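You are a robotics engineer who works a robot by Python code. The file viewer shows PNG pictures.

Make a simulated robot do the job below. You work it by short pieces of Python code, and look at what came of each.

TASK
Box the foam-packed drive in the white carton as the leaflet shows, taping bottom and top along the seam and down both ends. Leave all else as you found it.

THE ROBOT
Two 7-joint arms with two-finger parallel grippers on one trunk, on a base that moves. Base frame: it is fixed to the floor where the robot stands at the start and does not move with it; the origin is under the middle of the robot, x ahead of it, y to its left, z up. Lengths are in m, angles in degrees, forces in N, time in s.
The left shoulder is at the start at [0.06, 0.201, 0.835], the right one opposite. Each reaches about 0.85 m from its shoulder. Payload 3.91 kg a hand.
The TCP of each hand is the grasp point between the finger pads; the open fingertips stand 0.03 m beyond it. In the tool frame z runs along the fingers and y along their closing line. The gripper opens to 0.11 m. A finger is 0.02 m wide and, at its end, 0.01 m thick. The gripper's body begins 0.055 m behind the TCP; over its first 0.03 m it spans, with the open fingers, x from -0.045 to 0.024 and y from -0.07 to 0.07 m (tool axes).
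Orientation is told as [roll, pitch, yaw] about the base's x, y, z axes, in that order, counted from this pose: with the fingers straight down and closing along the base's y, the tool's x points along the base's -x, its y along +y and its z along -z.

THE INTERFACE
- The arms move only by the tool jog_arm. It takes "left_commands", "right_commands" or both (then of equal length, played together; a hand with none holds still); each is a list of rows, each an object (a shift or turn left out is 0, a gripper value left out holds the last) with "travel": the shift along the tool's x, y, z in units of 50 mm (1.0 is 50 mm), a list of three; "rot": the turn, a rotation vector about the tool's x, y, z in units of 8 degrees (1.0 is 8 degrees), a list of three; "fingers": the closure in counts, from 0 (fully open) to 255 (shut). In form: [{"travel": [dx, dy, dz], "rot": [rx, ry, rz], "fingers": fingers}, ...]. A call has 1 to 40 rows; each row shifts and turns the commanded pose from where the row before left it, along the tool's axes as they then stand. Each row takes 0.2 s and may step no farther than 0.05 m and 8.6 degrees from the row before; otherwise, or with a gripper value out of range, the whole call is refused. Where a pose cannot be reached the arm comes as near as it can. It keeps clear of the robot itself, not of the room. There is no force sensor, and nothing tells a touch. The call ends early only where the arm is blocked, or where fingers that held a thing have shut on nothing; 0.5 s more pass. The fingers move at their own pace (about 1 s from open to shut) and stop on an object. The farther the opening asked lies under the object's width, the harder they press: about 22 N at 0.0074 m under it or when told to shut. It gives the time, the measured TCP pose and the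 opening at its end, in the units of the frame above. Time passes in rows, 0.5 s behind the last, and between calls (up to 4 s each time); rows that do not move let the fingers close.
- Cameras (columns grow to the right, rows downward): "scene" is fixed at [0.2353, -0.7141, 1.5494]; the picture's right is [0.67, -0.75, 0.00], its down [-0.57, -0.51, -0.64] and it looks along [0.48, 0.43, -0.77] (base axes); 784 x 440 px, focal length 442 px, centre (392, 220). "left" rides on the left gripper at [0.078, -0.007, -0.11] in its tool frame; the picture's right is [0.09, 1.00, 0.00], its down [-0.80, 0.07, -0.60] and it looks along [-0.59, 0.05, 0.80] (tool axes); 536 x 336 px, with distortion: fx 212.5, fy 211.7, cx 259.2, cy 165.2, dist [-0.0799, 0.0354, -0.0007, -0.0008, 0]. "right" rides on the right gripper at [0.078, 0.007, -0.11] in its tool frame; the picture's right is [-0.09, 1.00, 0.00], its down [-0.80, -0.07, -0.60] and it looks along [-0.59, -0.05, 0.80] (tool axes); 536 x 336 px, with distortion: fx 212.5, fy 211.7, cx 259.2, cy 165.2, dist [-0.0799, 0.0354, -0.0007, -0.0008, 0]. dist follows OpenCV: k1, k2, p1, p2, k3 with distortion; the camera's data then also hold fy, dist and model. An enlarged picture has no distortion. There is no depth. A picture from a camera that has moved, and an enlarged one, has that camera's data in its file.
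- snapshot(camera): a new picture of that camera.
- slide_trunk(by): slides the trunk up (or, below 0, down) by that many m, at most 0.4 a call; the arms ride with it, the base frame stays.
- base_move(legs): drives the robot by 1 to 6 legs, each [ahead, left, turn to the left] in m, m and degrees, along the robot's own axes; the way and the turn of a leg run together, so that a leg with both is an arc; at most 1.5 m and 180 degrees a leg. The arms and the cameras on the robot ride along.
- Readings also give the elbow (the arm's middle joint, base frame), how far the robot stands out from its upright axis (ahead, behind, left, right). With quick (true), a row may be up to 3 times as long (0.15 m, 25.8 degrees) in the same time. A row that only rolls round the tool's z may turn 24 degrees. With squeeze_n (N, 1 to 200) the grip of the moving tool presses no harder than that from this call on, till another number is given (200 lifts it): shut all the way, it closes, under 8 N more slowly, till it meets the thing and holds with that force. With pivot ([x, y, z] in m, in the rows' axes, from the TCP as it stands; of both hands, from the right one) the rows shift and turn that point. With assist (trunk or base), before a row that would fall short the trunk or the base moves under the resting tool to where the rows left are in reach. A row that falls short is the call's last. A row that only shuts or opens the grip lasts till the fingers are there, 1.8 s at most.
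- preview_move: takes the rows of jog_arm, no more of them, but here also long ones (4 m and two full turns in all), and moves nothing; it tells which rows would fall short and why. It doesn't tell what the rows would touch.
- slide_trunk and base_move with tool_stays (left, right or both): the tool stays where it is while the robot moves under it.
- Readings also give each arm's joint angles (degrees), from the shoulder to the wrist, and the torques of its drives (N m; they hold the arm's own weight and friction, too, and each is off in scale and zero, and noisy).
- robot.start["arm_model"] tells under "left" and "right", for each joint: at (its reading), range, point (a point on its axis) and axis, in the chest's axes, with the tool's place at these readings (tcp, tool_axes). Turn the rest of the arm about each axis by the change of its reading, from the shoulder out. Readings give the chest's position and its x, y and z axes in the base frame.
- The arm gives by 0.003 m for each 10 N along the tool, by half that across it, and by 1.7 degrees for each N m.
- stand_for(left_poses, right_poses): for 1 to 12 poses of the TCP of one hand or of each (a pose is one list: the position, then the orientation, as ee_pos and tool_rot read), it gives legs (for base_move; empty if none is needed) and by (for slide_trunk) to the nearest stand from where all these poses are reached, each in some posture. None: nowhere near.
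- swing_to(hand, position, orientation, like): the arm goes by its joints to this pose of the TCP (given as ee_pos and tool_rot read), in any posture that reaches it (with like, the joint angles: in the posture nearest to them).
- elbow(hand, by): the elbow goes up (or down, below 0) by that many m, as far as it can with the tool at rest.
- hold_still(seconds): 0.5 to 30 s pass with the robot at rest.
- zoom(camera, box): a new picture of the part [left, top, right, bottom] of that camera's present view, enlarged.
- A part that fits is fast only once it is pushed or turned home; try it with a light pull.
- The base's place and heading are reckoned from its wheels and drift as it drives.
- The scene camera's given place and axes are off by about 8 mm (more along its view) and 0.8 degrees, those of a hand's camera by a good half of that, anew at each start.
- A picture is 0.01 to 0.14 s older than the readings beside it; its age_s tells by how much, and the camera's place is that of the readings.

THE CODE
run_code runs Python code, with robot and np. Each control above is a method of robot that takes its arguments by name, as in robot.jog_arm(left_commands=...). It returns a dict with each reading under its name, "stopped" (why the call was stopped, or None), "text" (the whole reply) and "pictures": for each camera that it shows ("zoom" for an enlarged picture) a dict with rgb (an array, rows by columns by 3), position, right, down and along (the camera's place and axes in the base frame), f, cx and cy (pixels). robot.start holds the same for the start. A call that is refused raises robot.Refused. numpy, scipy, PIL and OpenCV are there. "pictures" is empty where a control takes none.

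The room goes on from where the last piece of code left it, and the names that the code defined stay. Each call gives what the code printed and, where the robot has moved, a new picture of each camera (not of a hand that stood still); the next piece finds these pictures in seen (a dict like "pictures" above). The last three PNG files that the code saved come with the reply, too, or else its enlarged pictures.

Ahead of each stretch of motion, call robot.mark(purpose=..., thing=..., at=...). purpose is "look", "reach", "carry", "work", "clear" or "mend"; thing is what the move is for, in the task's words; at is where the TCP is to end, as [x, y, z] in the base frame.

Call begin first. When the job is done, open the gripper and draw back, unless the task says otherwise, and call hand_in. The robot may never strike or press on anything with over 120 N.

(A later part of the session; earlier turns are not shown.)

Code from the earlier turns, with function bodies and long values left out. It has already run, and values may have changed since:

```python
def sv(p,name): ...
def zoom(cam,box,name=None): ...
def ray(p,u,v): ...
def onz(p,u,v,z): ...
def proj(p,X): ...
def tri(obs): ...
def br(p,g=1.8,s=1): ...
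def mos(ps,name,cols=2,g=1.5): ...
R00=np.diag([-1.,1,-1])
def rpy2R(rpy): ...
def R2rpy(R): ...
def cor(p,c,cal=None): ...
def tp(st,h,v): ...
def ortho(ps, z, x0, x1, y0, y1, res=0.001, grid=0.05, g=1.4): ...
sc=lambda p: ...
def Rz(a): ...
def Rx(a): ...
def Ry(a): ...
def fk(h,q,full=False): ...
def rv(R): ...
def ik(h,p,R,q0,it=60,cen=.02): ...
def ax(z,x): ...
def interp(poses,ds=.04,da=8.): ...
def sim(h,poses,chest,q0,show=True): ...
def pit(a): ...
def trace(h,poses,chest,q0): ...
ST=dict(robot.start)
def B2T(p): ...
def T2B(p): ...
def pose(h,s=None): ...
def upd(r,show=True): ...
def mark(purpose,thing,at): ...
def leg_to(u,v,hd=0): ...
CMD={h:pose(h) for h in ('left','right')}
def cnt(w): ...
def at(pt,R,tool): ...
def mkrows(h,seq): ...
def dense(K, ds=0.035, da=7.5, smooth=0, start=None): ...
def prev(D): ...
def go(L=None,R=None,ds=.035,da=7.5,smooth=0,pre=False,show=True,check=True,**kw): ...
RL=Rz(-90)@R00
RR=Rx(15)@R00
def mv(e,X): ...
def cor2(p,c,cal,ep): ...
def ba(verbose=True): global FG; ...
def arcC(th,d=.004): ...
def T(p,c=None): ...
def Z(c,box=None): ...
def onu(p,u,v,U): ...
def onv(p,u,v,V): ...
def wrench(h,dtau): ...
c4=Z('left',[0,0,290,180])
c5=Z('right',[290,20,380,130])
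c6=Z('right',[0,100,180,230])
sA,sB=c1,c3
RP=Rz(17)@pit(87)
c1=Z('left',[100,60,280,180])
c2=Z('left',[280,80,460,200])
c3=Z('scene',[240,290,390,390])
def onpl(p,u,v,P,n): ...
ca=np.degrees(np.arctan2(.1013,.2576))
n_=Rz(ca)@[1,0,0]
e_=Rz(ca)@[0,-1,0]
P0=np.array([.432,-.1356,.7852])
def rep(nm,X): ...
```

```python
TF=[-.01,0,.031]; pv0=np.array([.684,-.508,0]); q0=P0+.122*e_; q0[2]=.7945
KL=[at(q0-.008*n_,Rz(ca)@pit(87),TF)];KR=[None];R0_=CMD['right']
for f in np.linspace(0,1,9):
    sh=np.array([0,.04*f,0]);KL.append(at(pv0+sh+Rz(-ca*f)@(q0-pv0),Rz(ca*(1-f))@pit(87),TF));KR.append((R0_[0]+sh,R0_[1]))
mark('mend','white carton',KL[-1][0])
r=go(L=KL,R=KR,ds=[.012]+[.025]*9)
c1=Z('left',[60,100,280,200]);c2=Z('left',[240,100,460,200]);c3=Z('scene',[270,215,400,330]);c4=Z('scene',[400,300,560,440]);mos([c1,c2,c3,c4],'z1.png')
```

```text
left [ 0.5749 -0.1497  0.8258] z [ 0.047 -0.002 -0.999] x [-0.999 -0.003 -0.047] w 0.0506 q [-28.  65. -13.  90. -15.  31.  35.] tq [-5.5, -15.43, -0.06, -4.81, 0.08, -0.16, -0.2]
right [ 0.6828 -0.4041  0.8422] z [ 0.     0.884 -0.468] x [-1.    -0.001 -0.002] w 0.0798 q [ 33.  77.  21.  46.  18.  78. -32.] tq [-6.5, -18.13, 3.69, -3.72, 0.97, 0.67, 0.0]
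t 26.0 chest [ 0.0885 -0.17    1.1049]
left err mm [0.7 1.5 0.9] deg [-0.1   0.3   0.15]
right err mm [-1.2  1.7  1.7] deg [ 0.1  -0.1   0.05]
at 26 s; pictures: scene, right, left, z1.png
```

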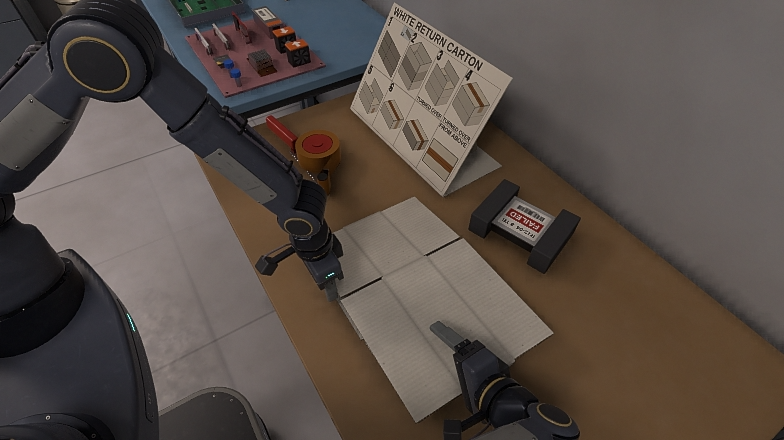

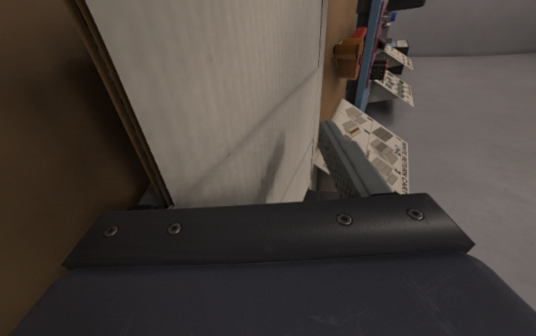

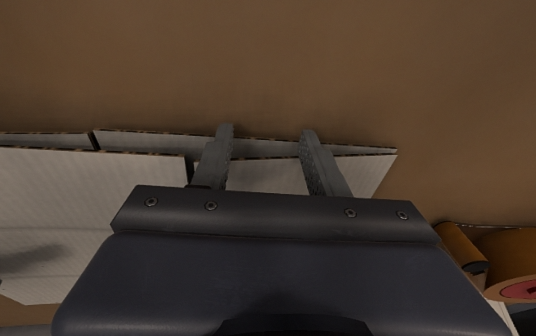

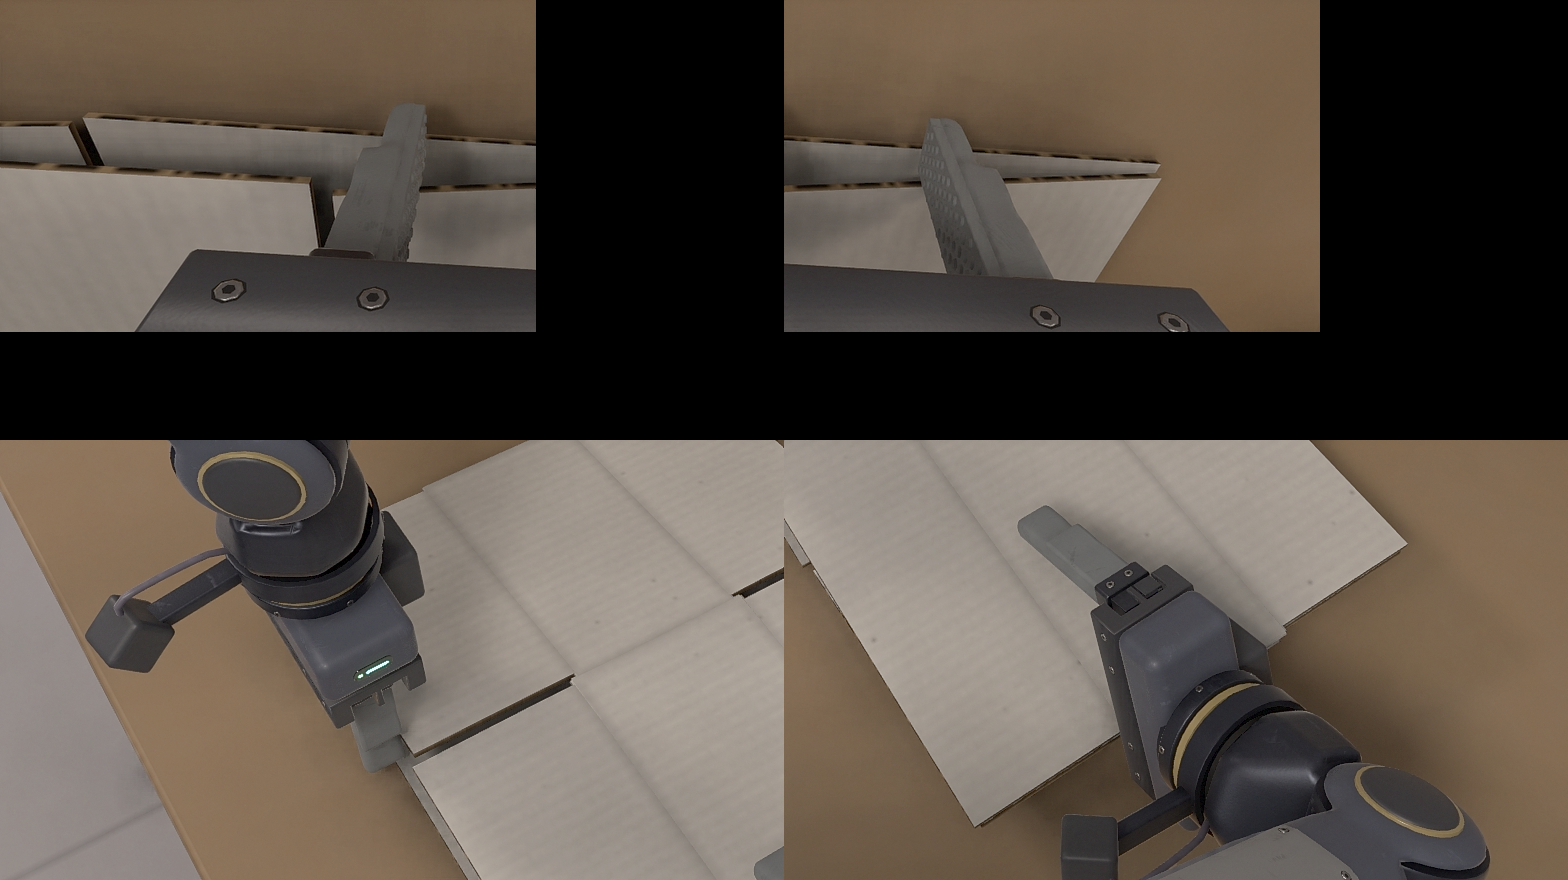

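```python
print(onz(c2,375,164,.7815),onz(c2,378,179,.7855),onu(c1,83,118,.5825),onu(c1,310,184,.5825),onu(c1,333,196,.5865),onu(c4,190,387,.5825),onu(c4,624,104,.8665))
p,R=CMD['left'];tip=p+R@TF;print(tip)
k=at([tip[0]+.0005,tip[1],.779],R,TF)
mark('work','white carton',k[0])
r=go(L=[k],ds=.006)
c1=Z('left',[60,100,280,200]);c2=Z('left',[240,100,460,200]);c3=Z('scene',[300,260,400,340]);c4=Z('scene',[400,300,560,440]);mos([c1,c2,c3,c4],'z1.png')
```

```text
[ 0.5835 -0.0305  0.7815] [ 0.5875 -0.0294  0.7855] [ 0.5825 -0.287   0.793 ] [ 0.5825 -0.2072  0.8183] [ 0.5865 -0.201   0.8182] [ 0.5825 -0.4555  0.8093] [ 0.8665 -0.4624  0.8271]
[ 0.5858 -0.1512  0.7945]
left [ 0.5734 -0.1517  0.8145] z [ 0.052 -0.009 -0.999] x [-0.999  0.001 -0.052] w 0.0506 q [-28.  66. -13.  90. -15.  30.  35.] tq [-3.38, -12.18, -1.35, -5.37, -0.24, -0.64, -0.1]
right [ 0.6832 -0.4058  0.8406] z [ 0.     0.885 -0.465] x [-1.    -0.003 -0.005] w 0.0804 q [ 33.  78.  21.  45.  18.  78. -32.] tq [-7.36, -18.51, 4.21, -3.36, 1.18, 1.3, 0.11]
t 27.0 chest [ 0.0879 -0.1701  1.105 ]
left err mm [-1.3 -0.5  5.1] deg [-0.5   0.   -0.08]
at 27 s; pictures: scene, left, z1.png
```

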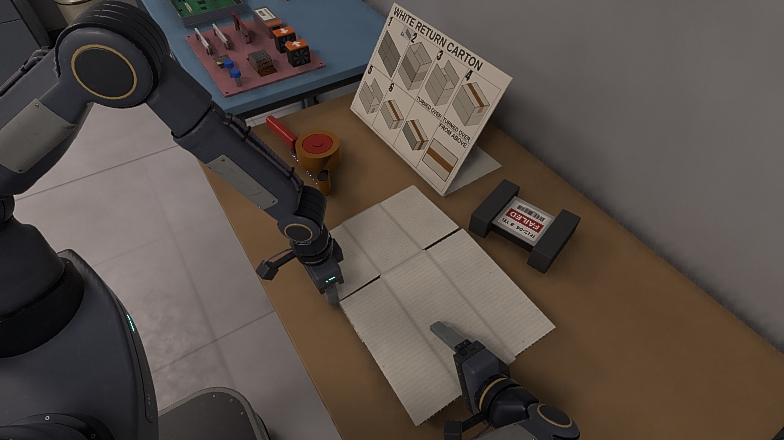

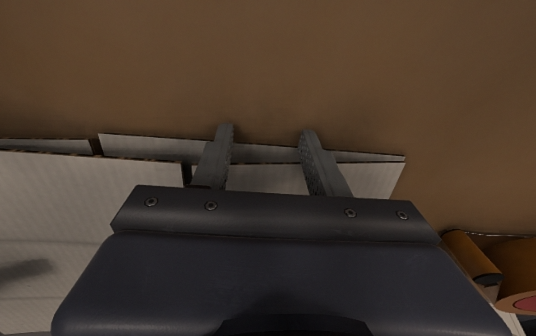

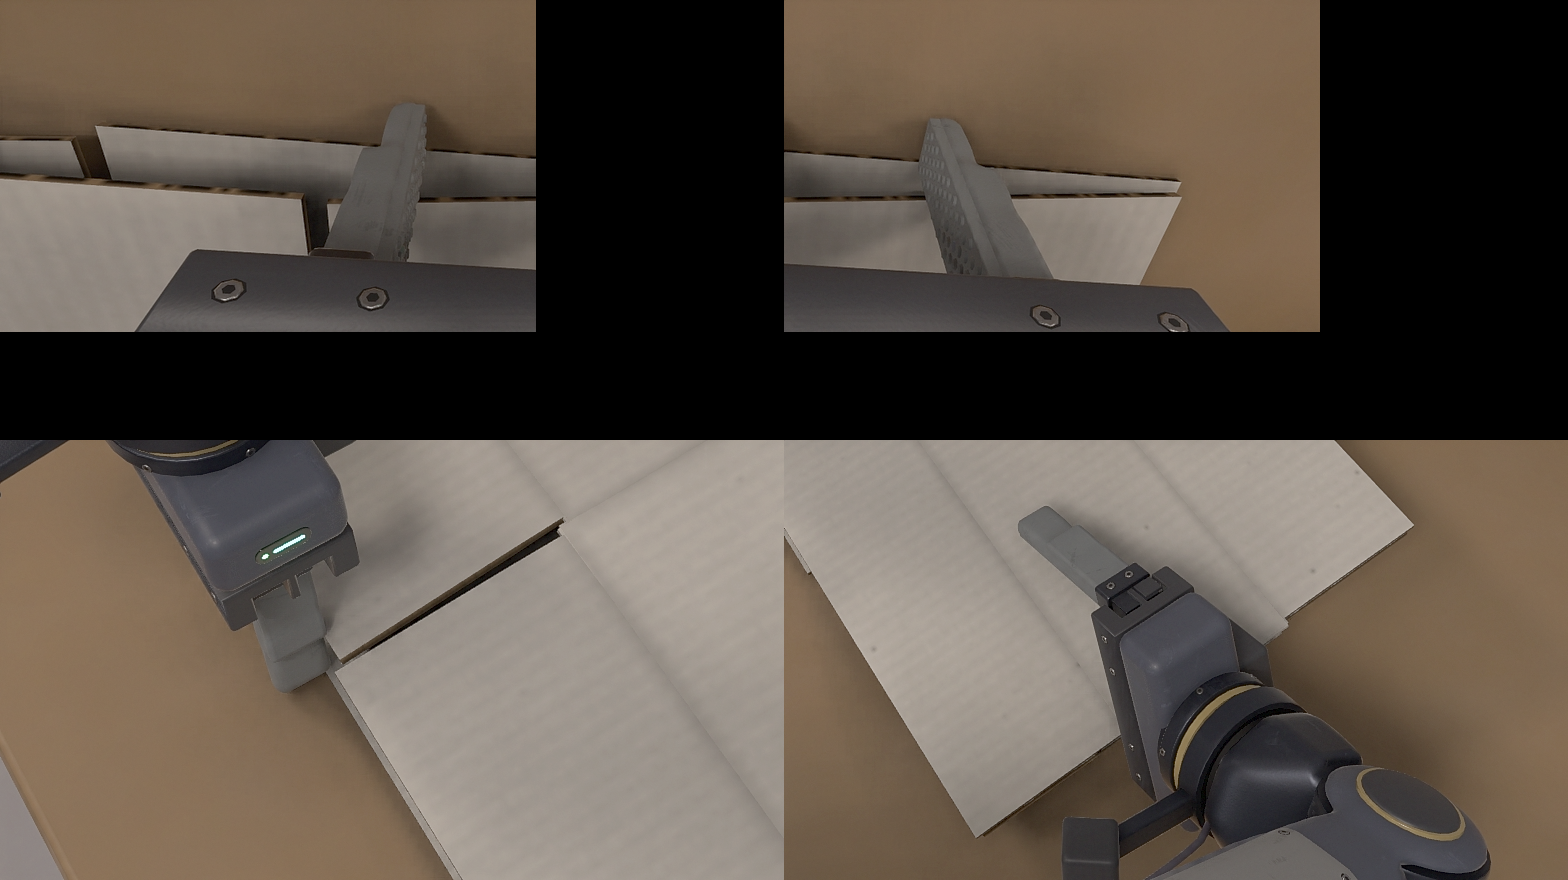

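```python
p,R=CMD['left']
mark('reach','white carton',[.717,-.005,.835])
r=go(L=[(p+[-.002,0,.012],R),(p+[-.012,0,.03],R),([.57,-.09,.865],Rz(-25)@R00),([.717,0,.865],RL),([.717,-.002,.835],RL)],ds=[.008,.02,.035,.035,.03])
c1=Z('left',[180,90,360,203]);c2=Z('scene',[290,240,420,340]);c3=Z('scene',[370,180,500,260]);c4=Z('scene',[400,300,560,440]);mos([c1,c2,c3,c4],'z1.png')
```

```text
left [0.7164 0.0002 0.8349] z [-0.002  0.002 -1.   ] x [0.001 1.    0.002] w 0.0506 q [  4.  70.  10.  57. -36.  59. -70.] tq [-6.92, -18.94, 1.92, -5.65, 0.01, -0.19, -0.21]
right [ 0.6835 -0.404   0.842 ] z [ 0.     0.883 -0.469] x [-1.    -0.001 -0.002] w 0.0797 q [ 33.  77.  21.  46.  18.  78. -32.] tq [-6.49, -18.2, 3.63, -3.55, 0.96, 0.7, -0.01]
t 31.3 chest [ 0.0884 -0.1711  1.1049]
left err mm [-0.6  2.2 -0.1] deg [ 0.1   0.1  -0.05]
at 31 s; pictures: scene, left, z1.png
```

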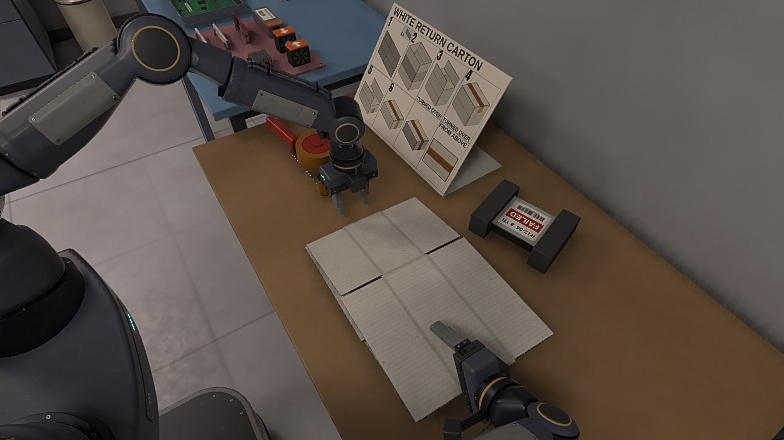

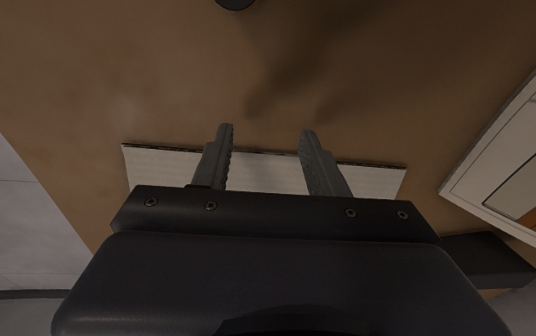

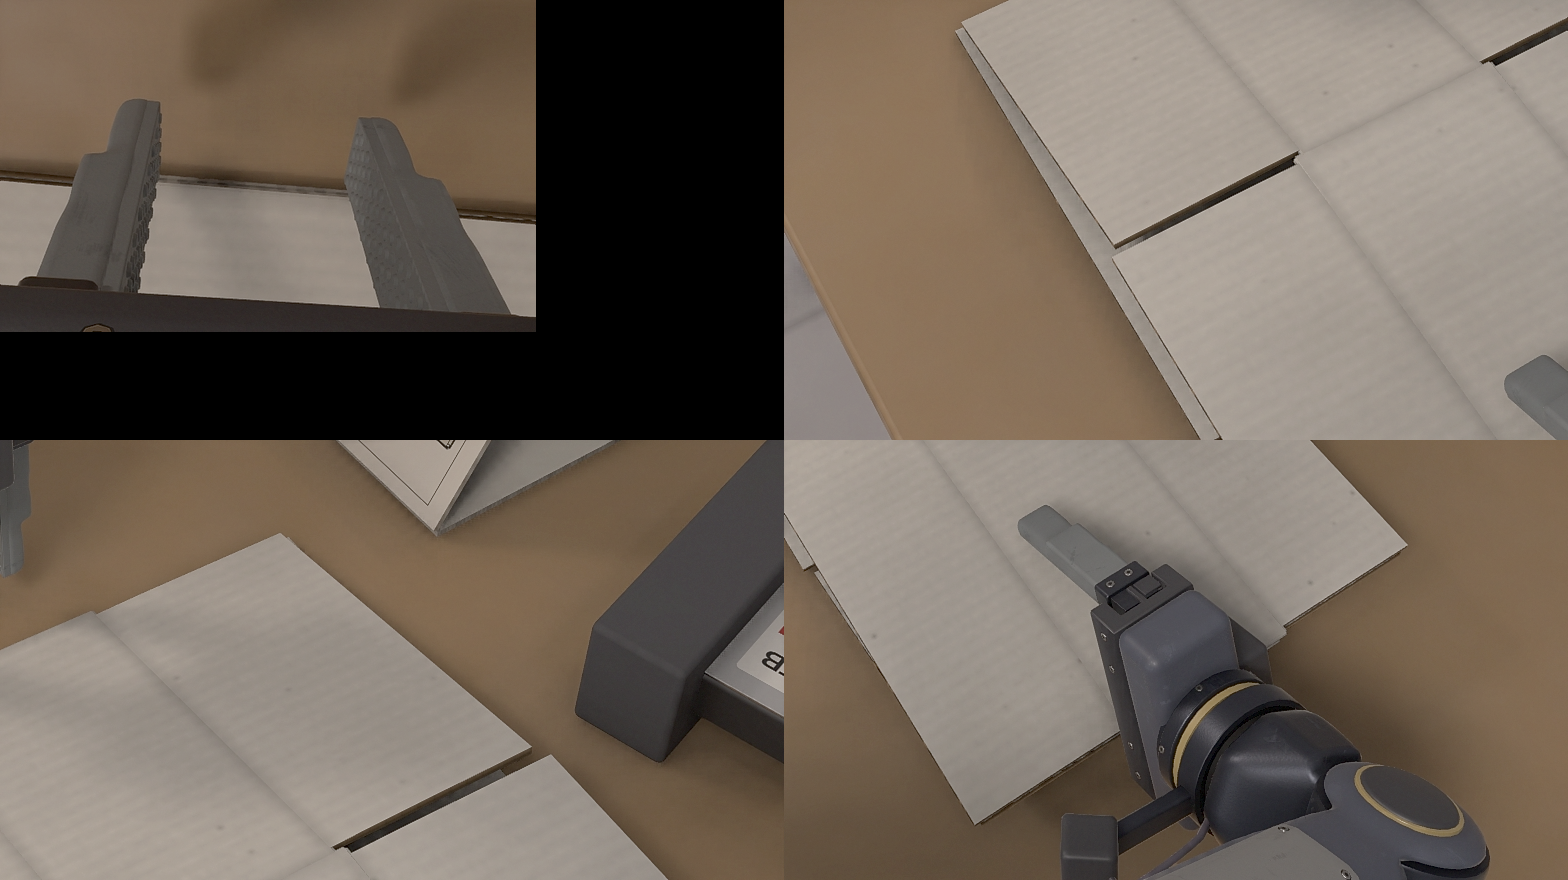

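```python
p,R=CMD['right']
mark('work','white carton',p+[0,.022,0])
r=go(L=[([.717,-.01,.812],RL),([.717,-.018,.8115],RL),None],R=[None,None,(p+[0,.022,0],R)],ds=[.012,.008,.007])
def look(boxes,name='z1.png',cols=2,g=1.5):
    ps=[Z(c,b) for c,b in boxes];mos(ps,name,cols,g);return ps
c1,c2=look([('scene',[280,190,560,420]),('left',[180,90,360,203])])
```

```text
left [ 0.7168 -0.0122  0.8102] z [ 0.    0.01 -1.  ] x [0.006 1.    0.01 ] w 0.0506 q [  3.  74.  10.  55. -36.  57. -69.] tq [-11.84, -17.55, 5.76, -4.56, 1.6, -0.88, 0.01]
right [ 0.6835 -0.3872  0.8444] z [ 0.01   0.878 -0.479] x [-1.     0.008 -0.007] w 0.0802 q [ 32.  76.  21.  49.  18.  74. -32.] tq [-10.87, -14.79, 5.43, -0.23, 1.45, 1.21, -0.02]
t 33.6 chest [ 0.0883 -0.1711  1.1049]
left err mm [-0.2  5.8 -1.3] deg [ 0.6  -0.   -0.35]
right err mm [-0.5 -3.4  3.9] deg [-0.6  -0.4  -0.45]
at 34 s; pictures: scene, right, left, z1.png
```

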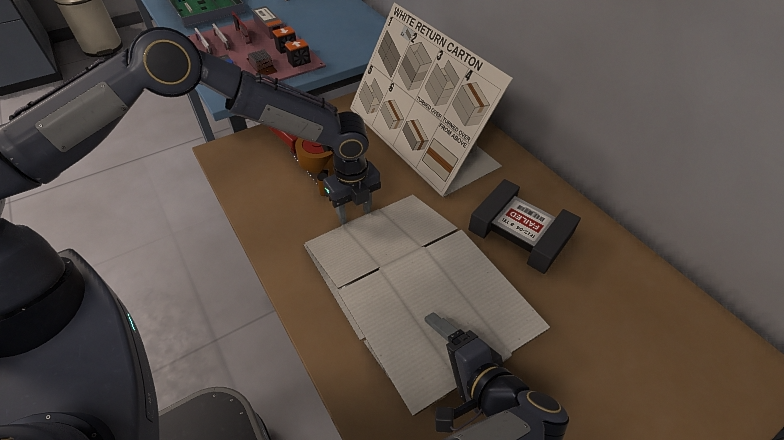

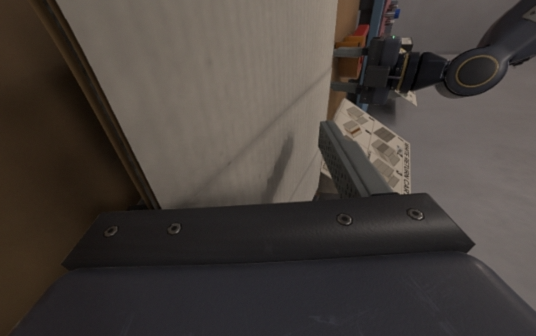

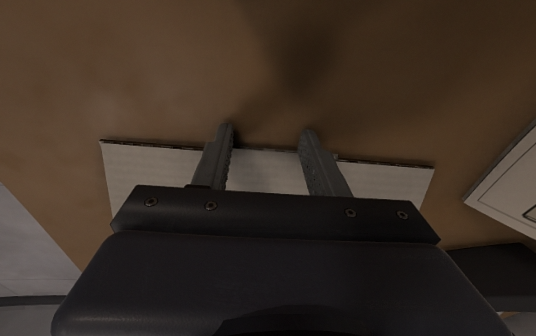

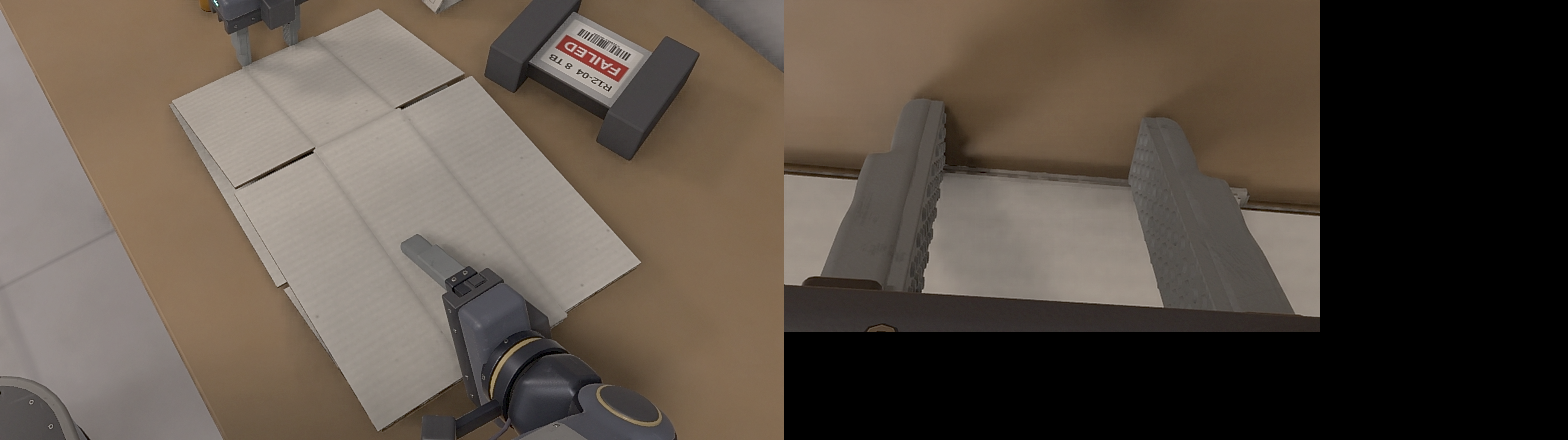

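```python
PC2=np.array([0,-.037,-.052]); p,R=CMD['right']; print(p+R@PC2)
DV=-.2822
def Cpt(th,d): t=np.radians(th);return np.array([.686,DV-.1805*np.cos(t)+d,.7815+.1805*np.sin(t)])
K=[at(Cpt(th,d),Rx(a)@R00,PC2)+(g,) for th,d,a,g in ((17,.013,62,.08),(22,.012,60,.08),(30,.011,56,.08),(40,.009,51,.11),(50,.007,47,.11))]
mark('work','white carton',K[-1][0])
r=go(R=K,ds=.015)
c1,c2=look([('scene',[280,170,560,400]),('left',[180,90,360,203])])
```

```text
[ 0.684  -0.4471  0.8323]
left [ 0.7158 -0.011   0.8079] z [ 0.    0.01 -1.  ] x [0.004 1.    0.01 ] w 0.0506 q [  3.  74.   9.  55. -36.  57. -69.] tq [-11.62, -17.79, 6.11, -4.57, 1.62, -0.85, -0.04]
right [ 0.6859 -0.3277  0.9163] z [ 0.011  0.723 -0.691] x [-1.     0.008 -0.007] w 0.1094 q [ 20.  61.  16.  65.  14.  61. -19.] tq [-8.95, -12.66, 4.59, -2.26, 0.96, 0.55, -0.04]
t 35.7 chest [ 0.0891 -0.1698  1.1052]
right err mm [-0.1  0.3  4.9] deg [-0.7  -0.4  -0.45]
at 36 s; pictures: scene, right, z1.png
```

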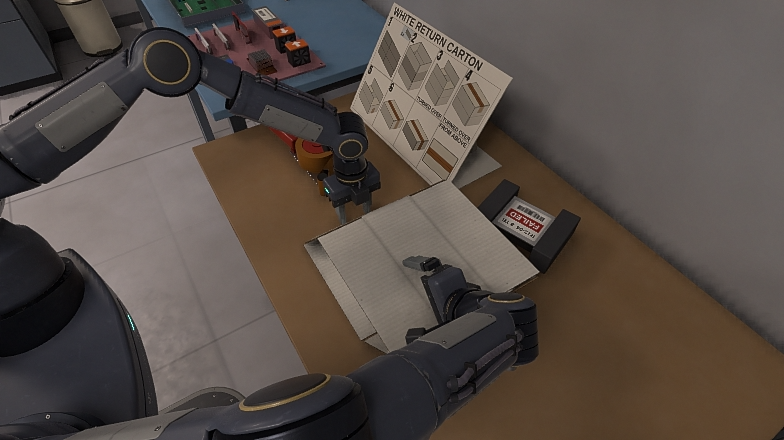

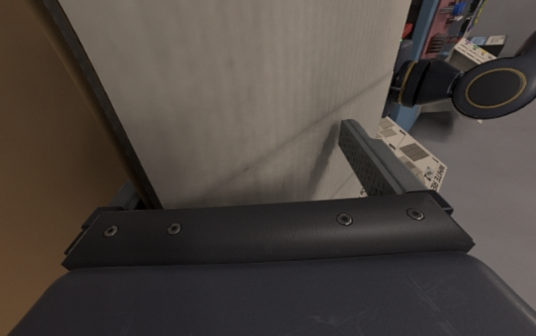

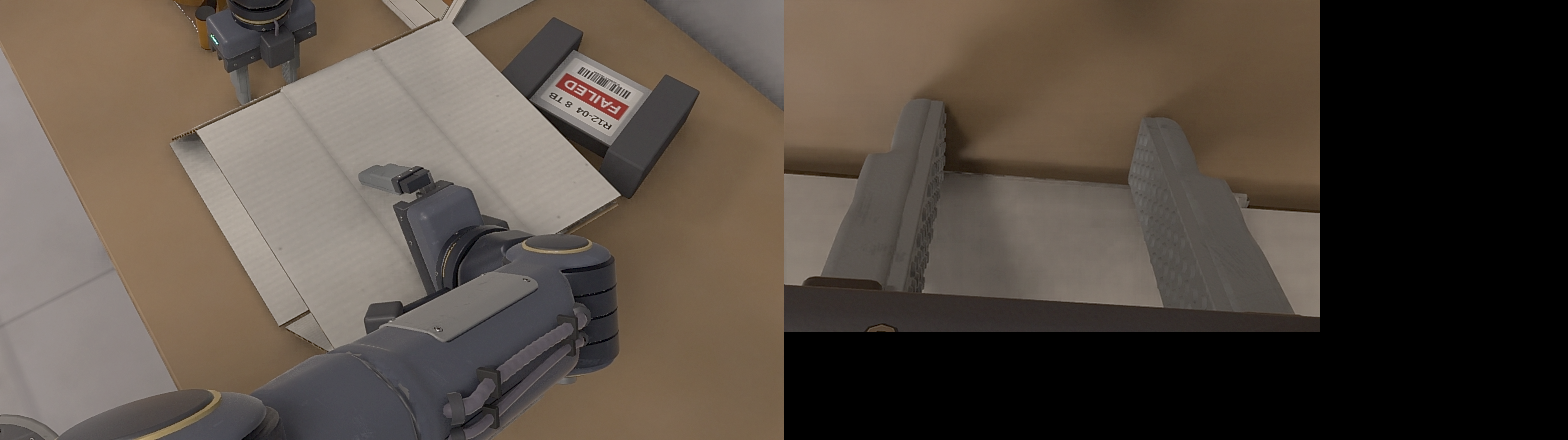

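```python
K=[at(Cpt(th,d),Rx(a)@R00,PC2) for th,d,a in ((42,.004,50),(34,.0,53),(28,-.004,55))]
mark('mend','white carton',K[-1][0])
r=go(R=K,ds=.015)
c1,c2=look([('scene',[280,170,560,400]),('right',[0,0,400,250])])
```

```text
left [ 0.7165 -0.0174  0.8118] z [-0.002  0.002 -1.   ] x [0.003 1.    0.002] w 0.0506 q [  3.  74.  10.  55. -36.  57. -68.] tq [-6.95, -18.86, 2.64, -5.79, 0.14, -0.09, -0.16]
right [ 0.6838 -0.3816  0.8665] z [-0.004  0.819 -0.574] x [-1.    -0.003  0.003] w 0.1098 q [ 29.  70.  19.  54.  16.  70. -28.] tq [-6.86, -17.82, 4.01, -3.69, 0.93, 0.62, -0.02]
t 37.3 chest [ 0.0892 -0.1702  1.1036]
right err mm [-2.2  0.2 -0.2] deg [-0.    0.2   0.15]
at 37 s; pictures: scene, right, left, z1.png
```

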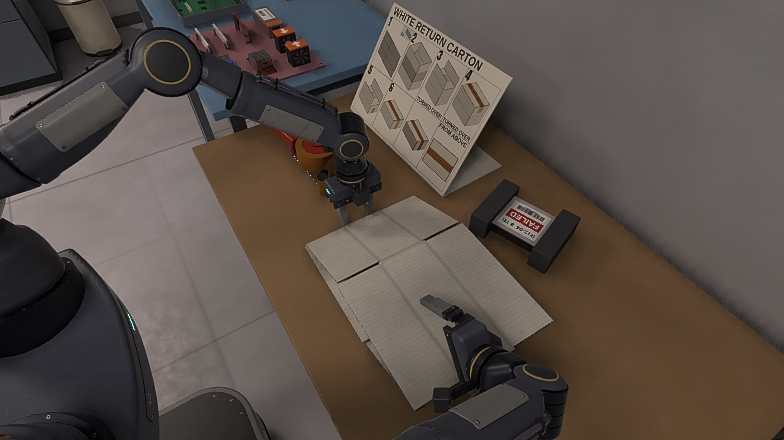

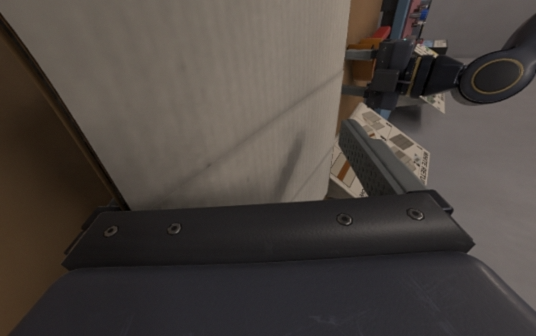

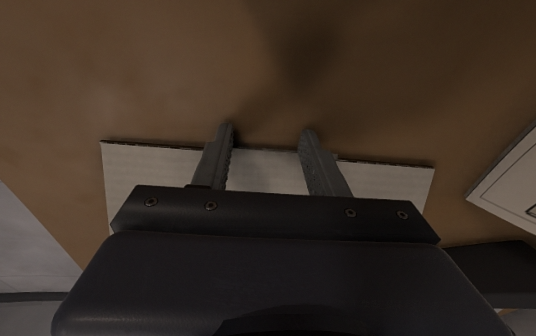

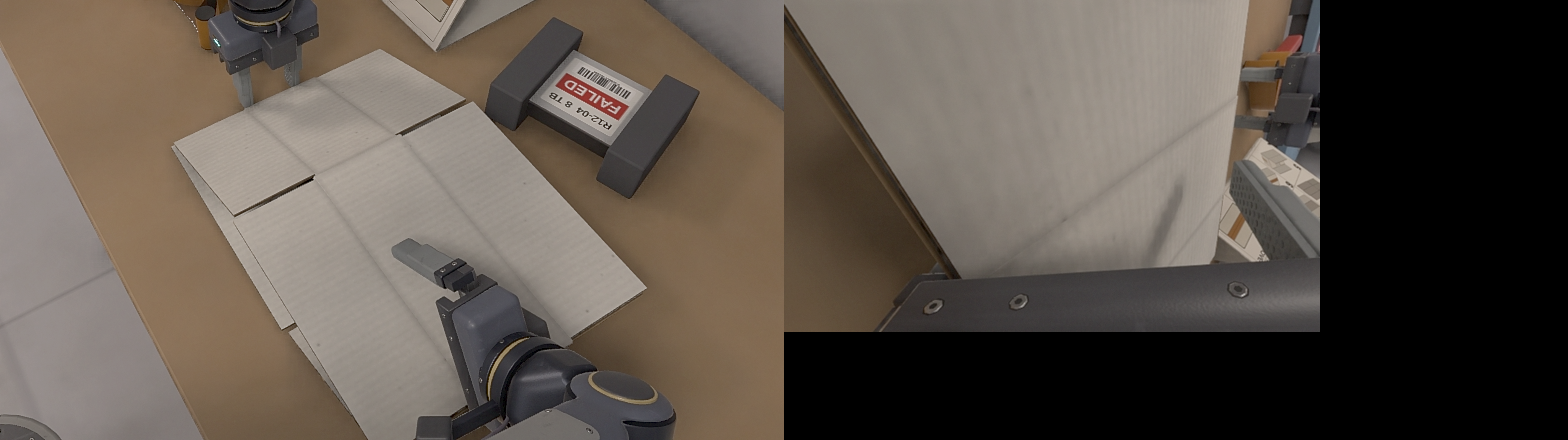

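```python
c1,c2=look([('scene',[290,235,400,365]),('scene',[350,320,480,420])])
```

```text
at 37 s; pictures: z1.png
```

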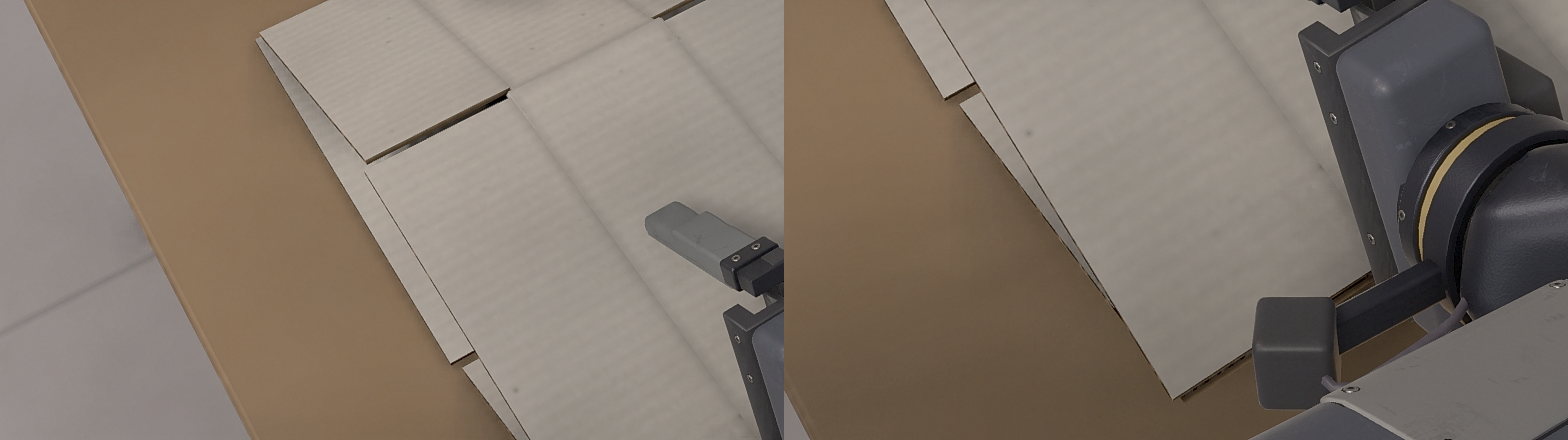

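```python
A_=onz(c1,256,39,.7815);print(A_)
for du in (-.003,0,.003):
    U=A_[0]
    B_=onu(c1,365,173,U+du*.4);D_=onu(c1,450,363,U+du*.6);C_=onu(c2,389,398,U+du);B2=onu(c1,367,160,U+.004+du*.4)
    an=lambda a,b:np.degrees(np.arctan2(b[2]-a[2],a[1]-b[1]))
    print(B_,D_,C_,an(A_+[0,0,.003],B2),an(A_,D_),an(B_,C_),np.linalg.norm(C_-B_),np.linalg.norm(D_-A_))
p,R=pose('right');print(R.T@(C_-p))
```

```text
[ 0.5846 -0.03    0.7815]
[ 0.5834 -0.1943  0.85  ] [ 0.5828 -0.2822  0.7793] [ 0.5816 -0.4489  0.8545] 23.254397245248835 -0.5058912985478407 1.0060636720853116 0.25465092185830046 0.2522397808240203
[ 0.5846 -0.1909  0.8444] [ 0.5846 -0.2782  0.7699] [ 0.5846 -0.4457  0.8403] 21.992900905493094 -2.6695140058677205 -0.9117735332674577 0.25475830683386164 0.24851623383693763
[ 0.5858 -0.1876  0.8387] [ 0.5864 -0.2743  0.7606] [ 0.5876 -0.4424  0.8262] 20.652437953799787 -4.8955567762522865 -2.8257572952603147 0.25516339632263707 0.24517054678828656
[ 0.0962 -0.0681 -0.0263]
at 37 s; pictures: none, as the robot has not moved
```

```python
p,R=CMD['right']
k1=(p+R@[0,-.006,-.012],R);k2=(p+R@[0,-.008,-.072]+[.022,0,0],R)
mark('mend','white carton',k2[0])
r=go(R=[k1,k2],ds=[.012,.025])
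c1,c2=look([('scene',[290,235,400,365]),('scene',[350,290,570,440])])
```

```text
left [ 0.7166 -0.0173  0.8118] z [-0.002  0.    -1.   ] x [0.001 1.    0.   ] w 0.0506 q [  3.  74.  10.  55. -36.  57. -68.] tq [-7.13, -18.84, 2.17, -5.55, 0.08, 0.01, -0.19]
right [ 0.7059 -0.4446  0.9025] z [-0.005  0.819 -0.574] x [-1.    -0.003  0.005] w 0.1098 q [ 30.  72.  18.  38.  15.  85. -25.] tq [-7.23, -18.83, 3.05, -4.19, 1.0, 0.42, -0.01]
t 38.7 chest [ 0.0892 -0.1703  1.1036]
right err mm [-2.1  0.7  1. ] deg [-0.    0.3   0.15]
at 39 s; pictures: scene, right, z1.png
```

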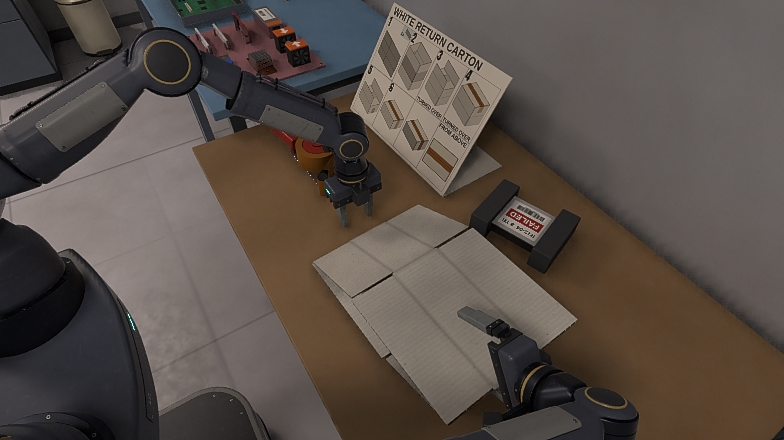

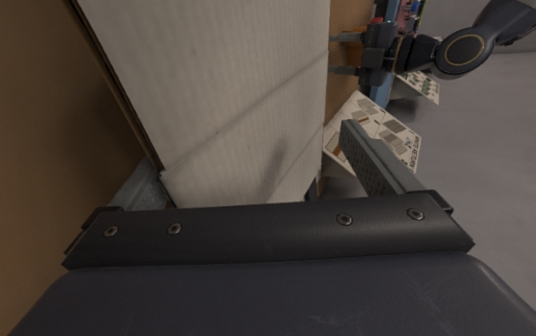

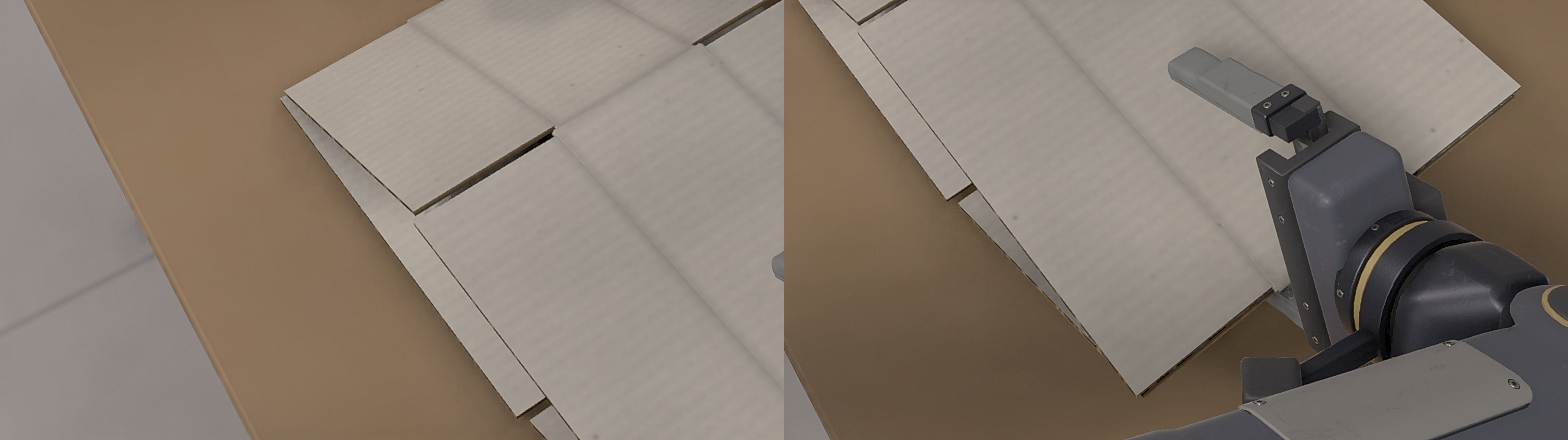

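```python
PC3=[0,-.055,-.048]
p,R=CMD['right'];print(p+R@PC3)
K=[at([.69,-.462,.862],Rx(60)@R00,PC3),at([.69,-.462,.828],Rx(65)@R00,PC3),at([.70,-.535,.829],Rx(62)@R00,PC3)]
print(K[1][0]+K[1][1]@[0,-.065,.031],K[2][0]+K[2][1]@[0,-.065,.031],K[1][0]+K[1][1]@[0,-.085,-.04])
mark('mend','white carton',K[-1][0])
r=go(R=K,ds=[.025,.015,.025])
c1,c2=look([('scene',[290,195,480,365]),('scene',[350,290,570,440])])
```

```text
[ 0.708  -0.5162  0.8839]
[ 0.69   -0.3946  0.7856] [ 0.7    -0.4699  0.7831] [ 0.69   -0.4674  0.7974]
left [ 0.7165 -0.0172  0.8118] z [-0.002  0.    -1.   ] x [0.001 1.    0.   ] w 0.0506 q [  3.  74.  10.  55. -36.  57. -68.] tq [-6.88, -18.64, 1.84, -5.47, 0.09, 0.01, -0.2]
right [ 0.7013 -0.4659  0.8549] z [-0.002  0.885 -0.466] x [-1.    -0.003 -0.002] w 0.1098 q [ 33.  84.  20.  24.  17.  94. -30.] tq [-6.79, -18.6, 1.93, -4.26, 0.86, 0.63, 0.01]
t 40.8 chest [ 0.0891 -0.1703  1.1036]
right err mm [ 1.3  0.9 -0.1] deg [ 0.2  -0.1   0.15]
at 41 s; pictures: scene, right, z1.png
```

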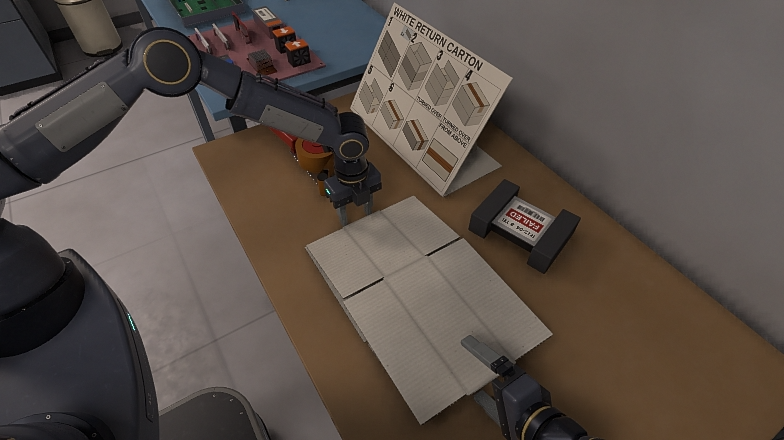

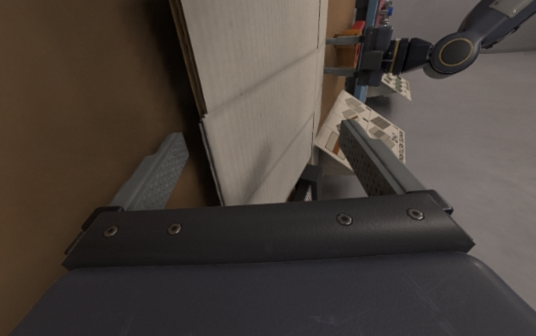

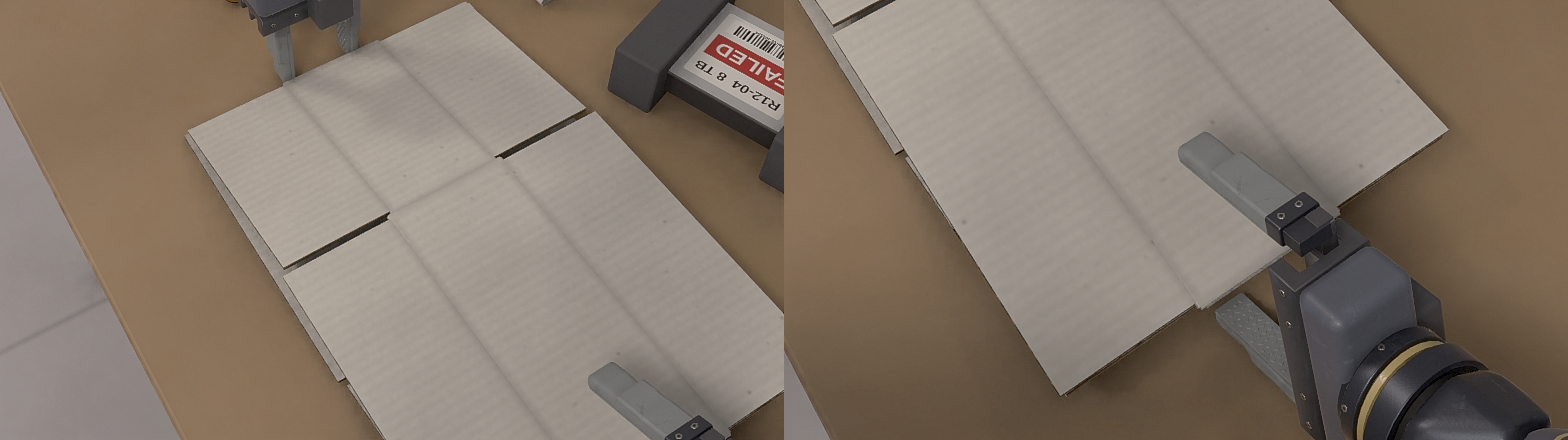

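```python
c3,c4=look([('right',[160,90,250,146]),('left',[200,120,340,200])])
print(onz(c1,186,135,.7815),onz(c1,471,3,.7815))
```

```text
[ 0.585  -0.0322  0.7815] [ 0.8689 -0.0298  0.7815]
at 41 s; pictures: z1.png
```

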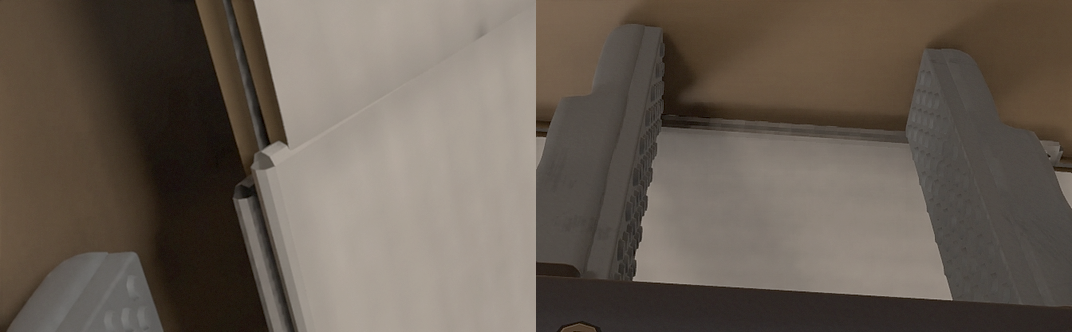

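```python
Q,e=tri([(c2,409,303),(c3,288,147)]);print(Q,e)
th0=np.degrees(np.arcsin((Q[2]-.003-.7815)/.1805));DV=Q[1]-.0035+.1805*np.cos(np.radians(th0));print(th0,DV)
assert 6<th0<16 and abs(DV+.288)<.005
TE=[0,-.03,.031];UW=.725
def tipC(th,d=0,dz=0):
    t=np.radians(th);h=.1805*np.sin(t)-.010
    v=DV-.1805*np.cos(t)-.003*np.sin(t)+(.010-.003*np.cos(t))*.268 if th<=75 else DV-h/np.tan(t)-.003/np.sin(t)
    return at([UW,v+d,.7815+h+dz],RR,TE)
k0=tipC(th0,-.015)
mark('reach','white carton',tipC(th0)[0])
go(R=[at([.71,-.487,.805],Rx(45)@R00,[0,-.055,.031]),k0+(.06,),tipC(th0,-.002)],ds=[.03,.03,.008],show=False)
K=[tipC(th0+1,.005),tipC(th0+4,.006)]+[tipC(t,.007) for t in (20,27,35,45,55)]
mark('work','white carton',K[-1][0])
r=go(R=K,ds=[.004,.01]+[.018]*5)
c1,c2=look([('scene',[280,170,560,400]),('right',[100,40,400,230])])
```

```text
[ 0.6757 -0.4618  0.8167] [0.0007192070016064479, 0.0007192070016065511]
10.28217885253251 -0.2877043400489759
right err mm [-0.5  1.6  2. ] deg [-0.2  -0.1   0.05]
left [ 0.7159 -0.0134  0.81  ] z [-0.002  0.007 -1.   ] x [-0.004  1.     0.007] w 0.0506 q [  3.  74.  10.  55. -36.  57. -68.] tq [-9.49, -18.58, 4.6, -5.59, 0.84, -0.45, -0.25]
right [ 0.7231 -0.3618  0.9598] z [ 0.004  0.25  -0.968] x [-1.     0.001 -0.003] w 0.0611 q [ 1. 58. -2. 54. -4. 68. -1.] tq [-8.16, -15.56, 3.16, -4.39, 1.11, 0.07, 0.03]
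t 46.1 chest [ 0.0879 -0.1696  1.1041]
right err mm [-1.9  1.7  2.7] deg [-0.5  -0.2  -0.05]
at 46 s; pictures: scene, right, z1.png
```

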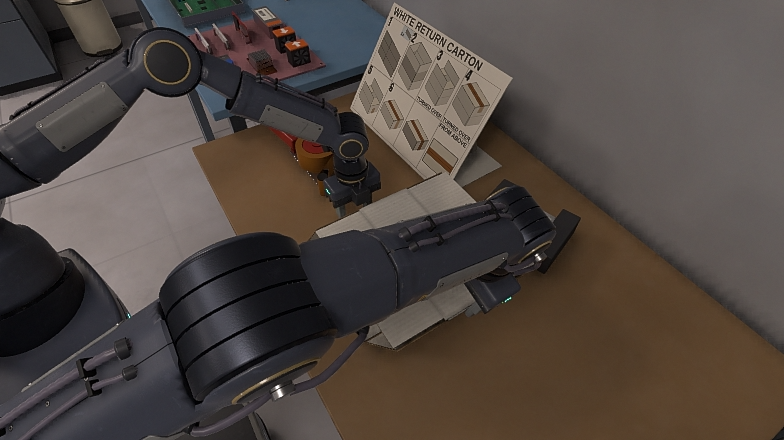

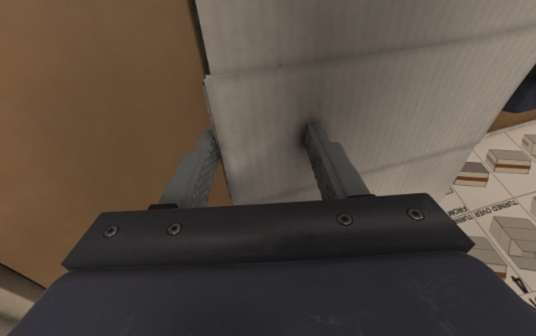

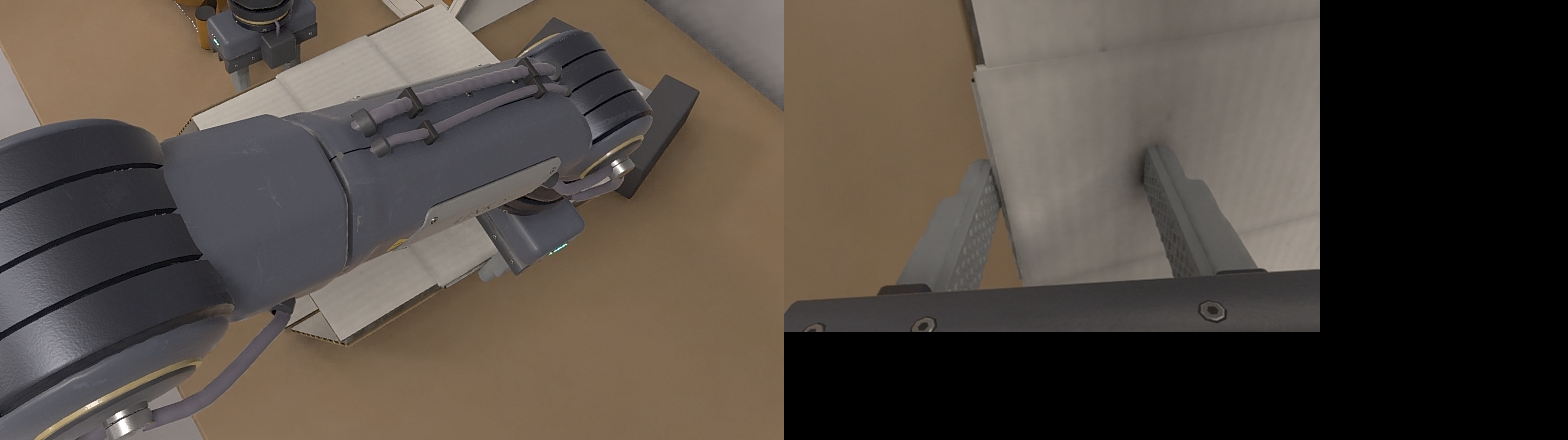

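```python
def leftstop(ph): return at([.717,-.028+.0002*ph,.7808+.02*np.sin(np.radians(ph))],Rx(-ph)@RL,TF)
KL=[leftstop(a) for a in (7,15,22,28)];KR=[tipC(62,.005),tipC(70,.004,-.002),tipC(78,.003,-.005),tipC(85,.003,-.008)]
mark('work','white carton',KR[-1][0])
r=go(L=KL,R=KR,ds=.016)
def force(h,tq0): return wrench(h,np.array(ST[h+'_joint torques'])-tq0)
c1,c2=look([('scene',[240,110,560,400]),('right',[100,40,400,230])])
```

```text
left [0.7172 0.0023 0.8141] z [ 0.001 -0.468 -0.884] x [-0.002  0.884 -0.468] w 0.0506 q [ 22.  75.  27.  52. -22.  58. -91.] tq [-7.28, -18.45, 4.12, -3.82, 0.77, -0.11, -0.21]
right [ 0.7241 -0.2793  0.987 ] z [ 0.     0.259 -0.966] x [-1.     0.001  0.   ] w 0.0618 q [-7. 59. -2. 52. -4. 69.  8.] tq [-6.46, -12.06, 1.67, -4.35, 0.29, -0.64, 0.01]
t 48.2 chest [ 0.0884 -0.169   1.105 ]
left err mm [0.2 1.3 1.2] deg [0.1  0.   0.15]
right err mm [-0.9  2.3  6. ] deg [-0.    0.   -0.05]
at 48 s; pictures: scene, right, left, z1.png
```

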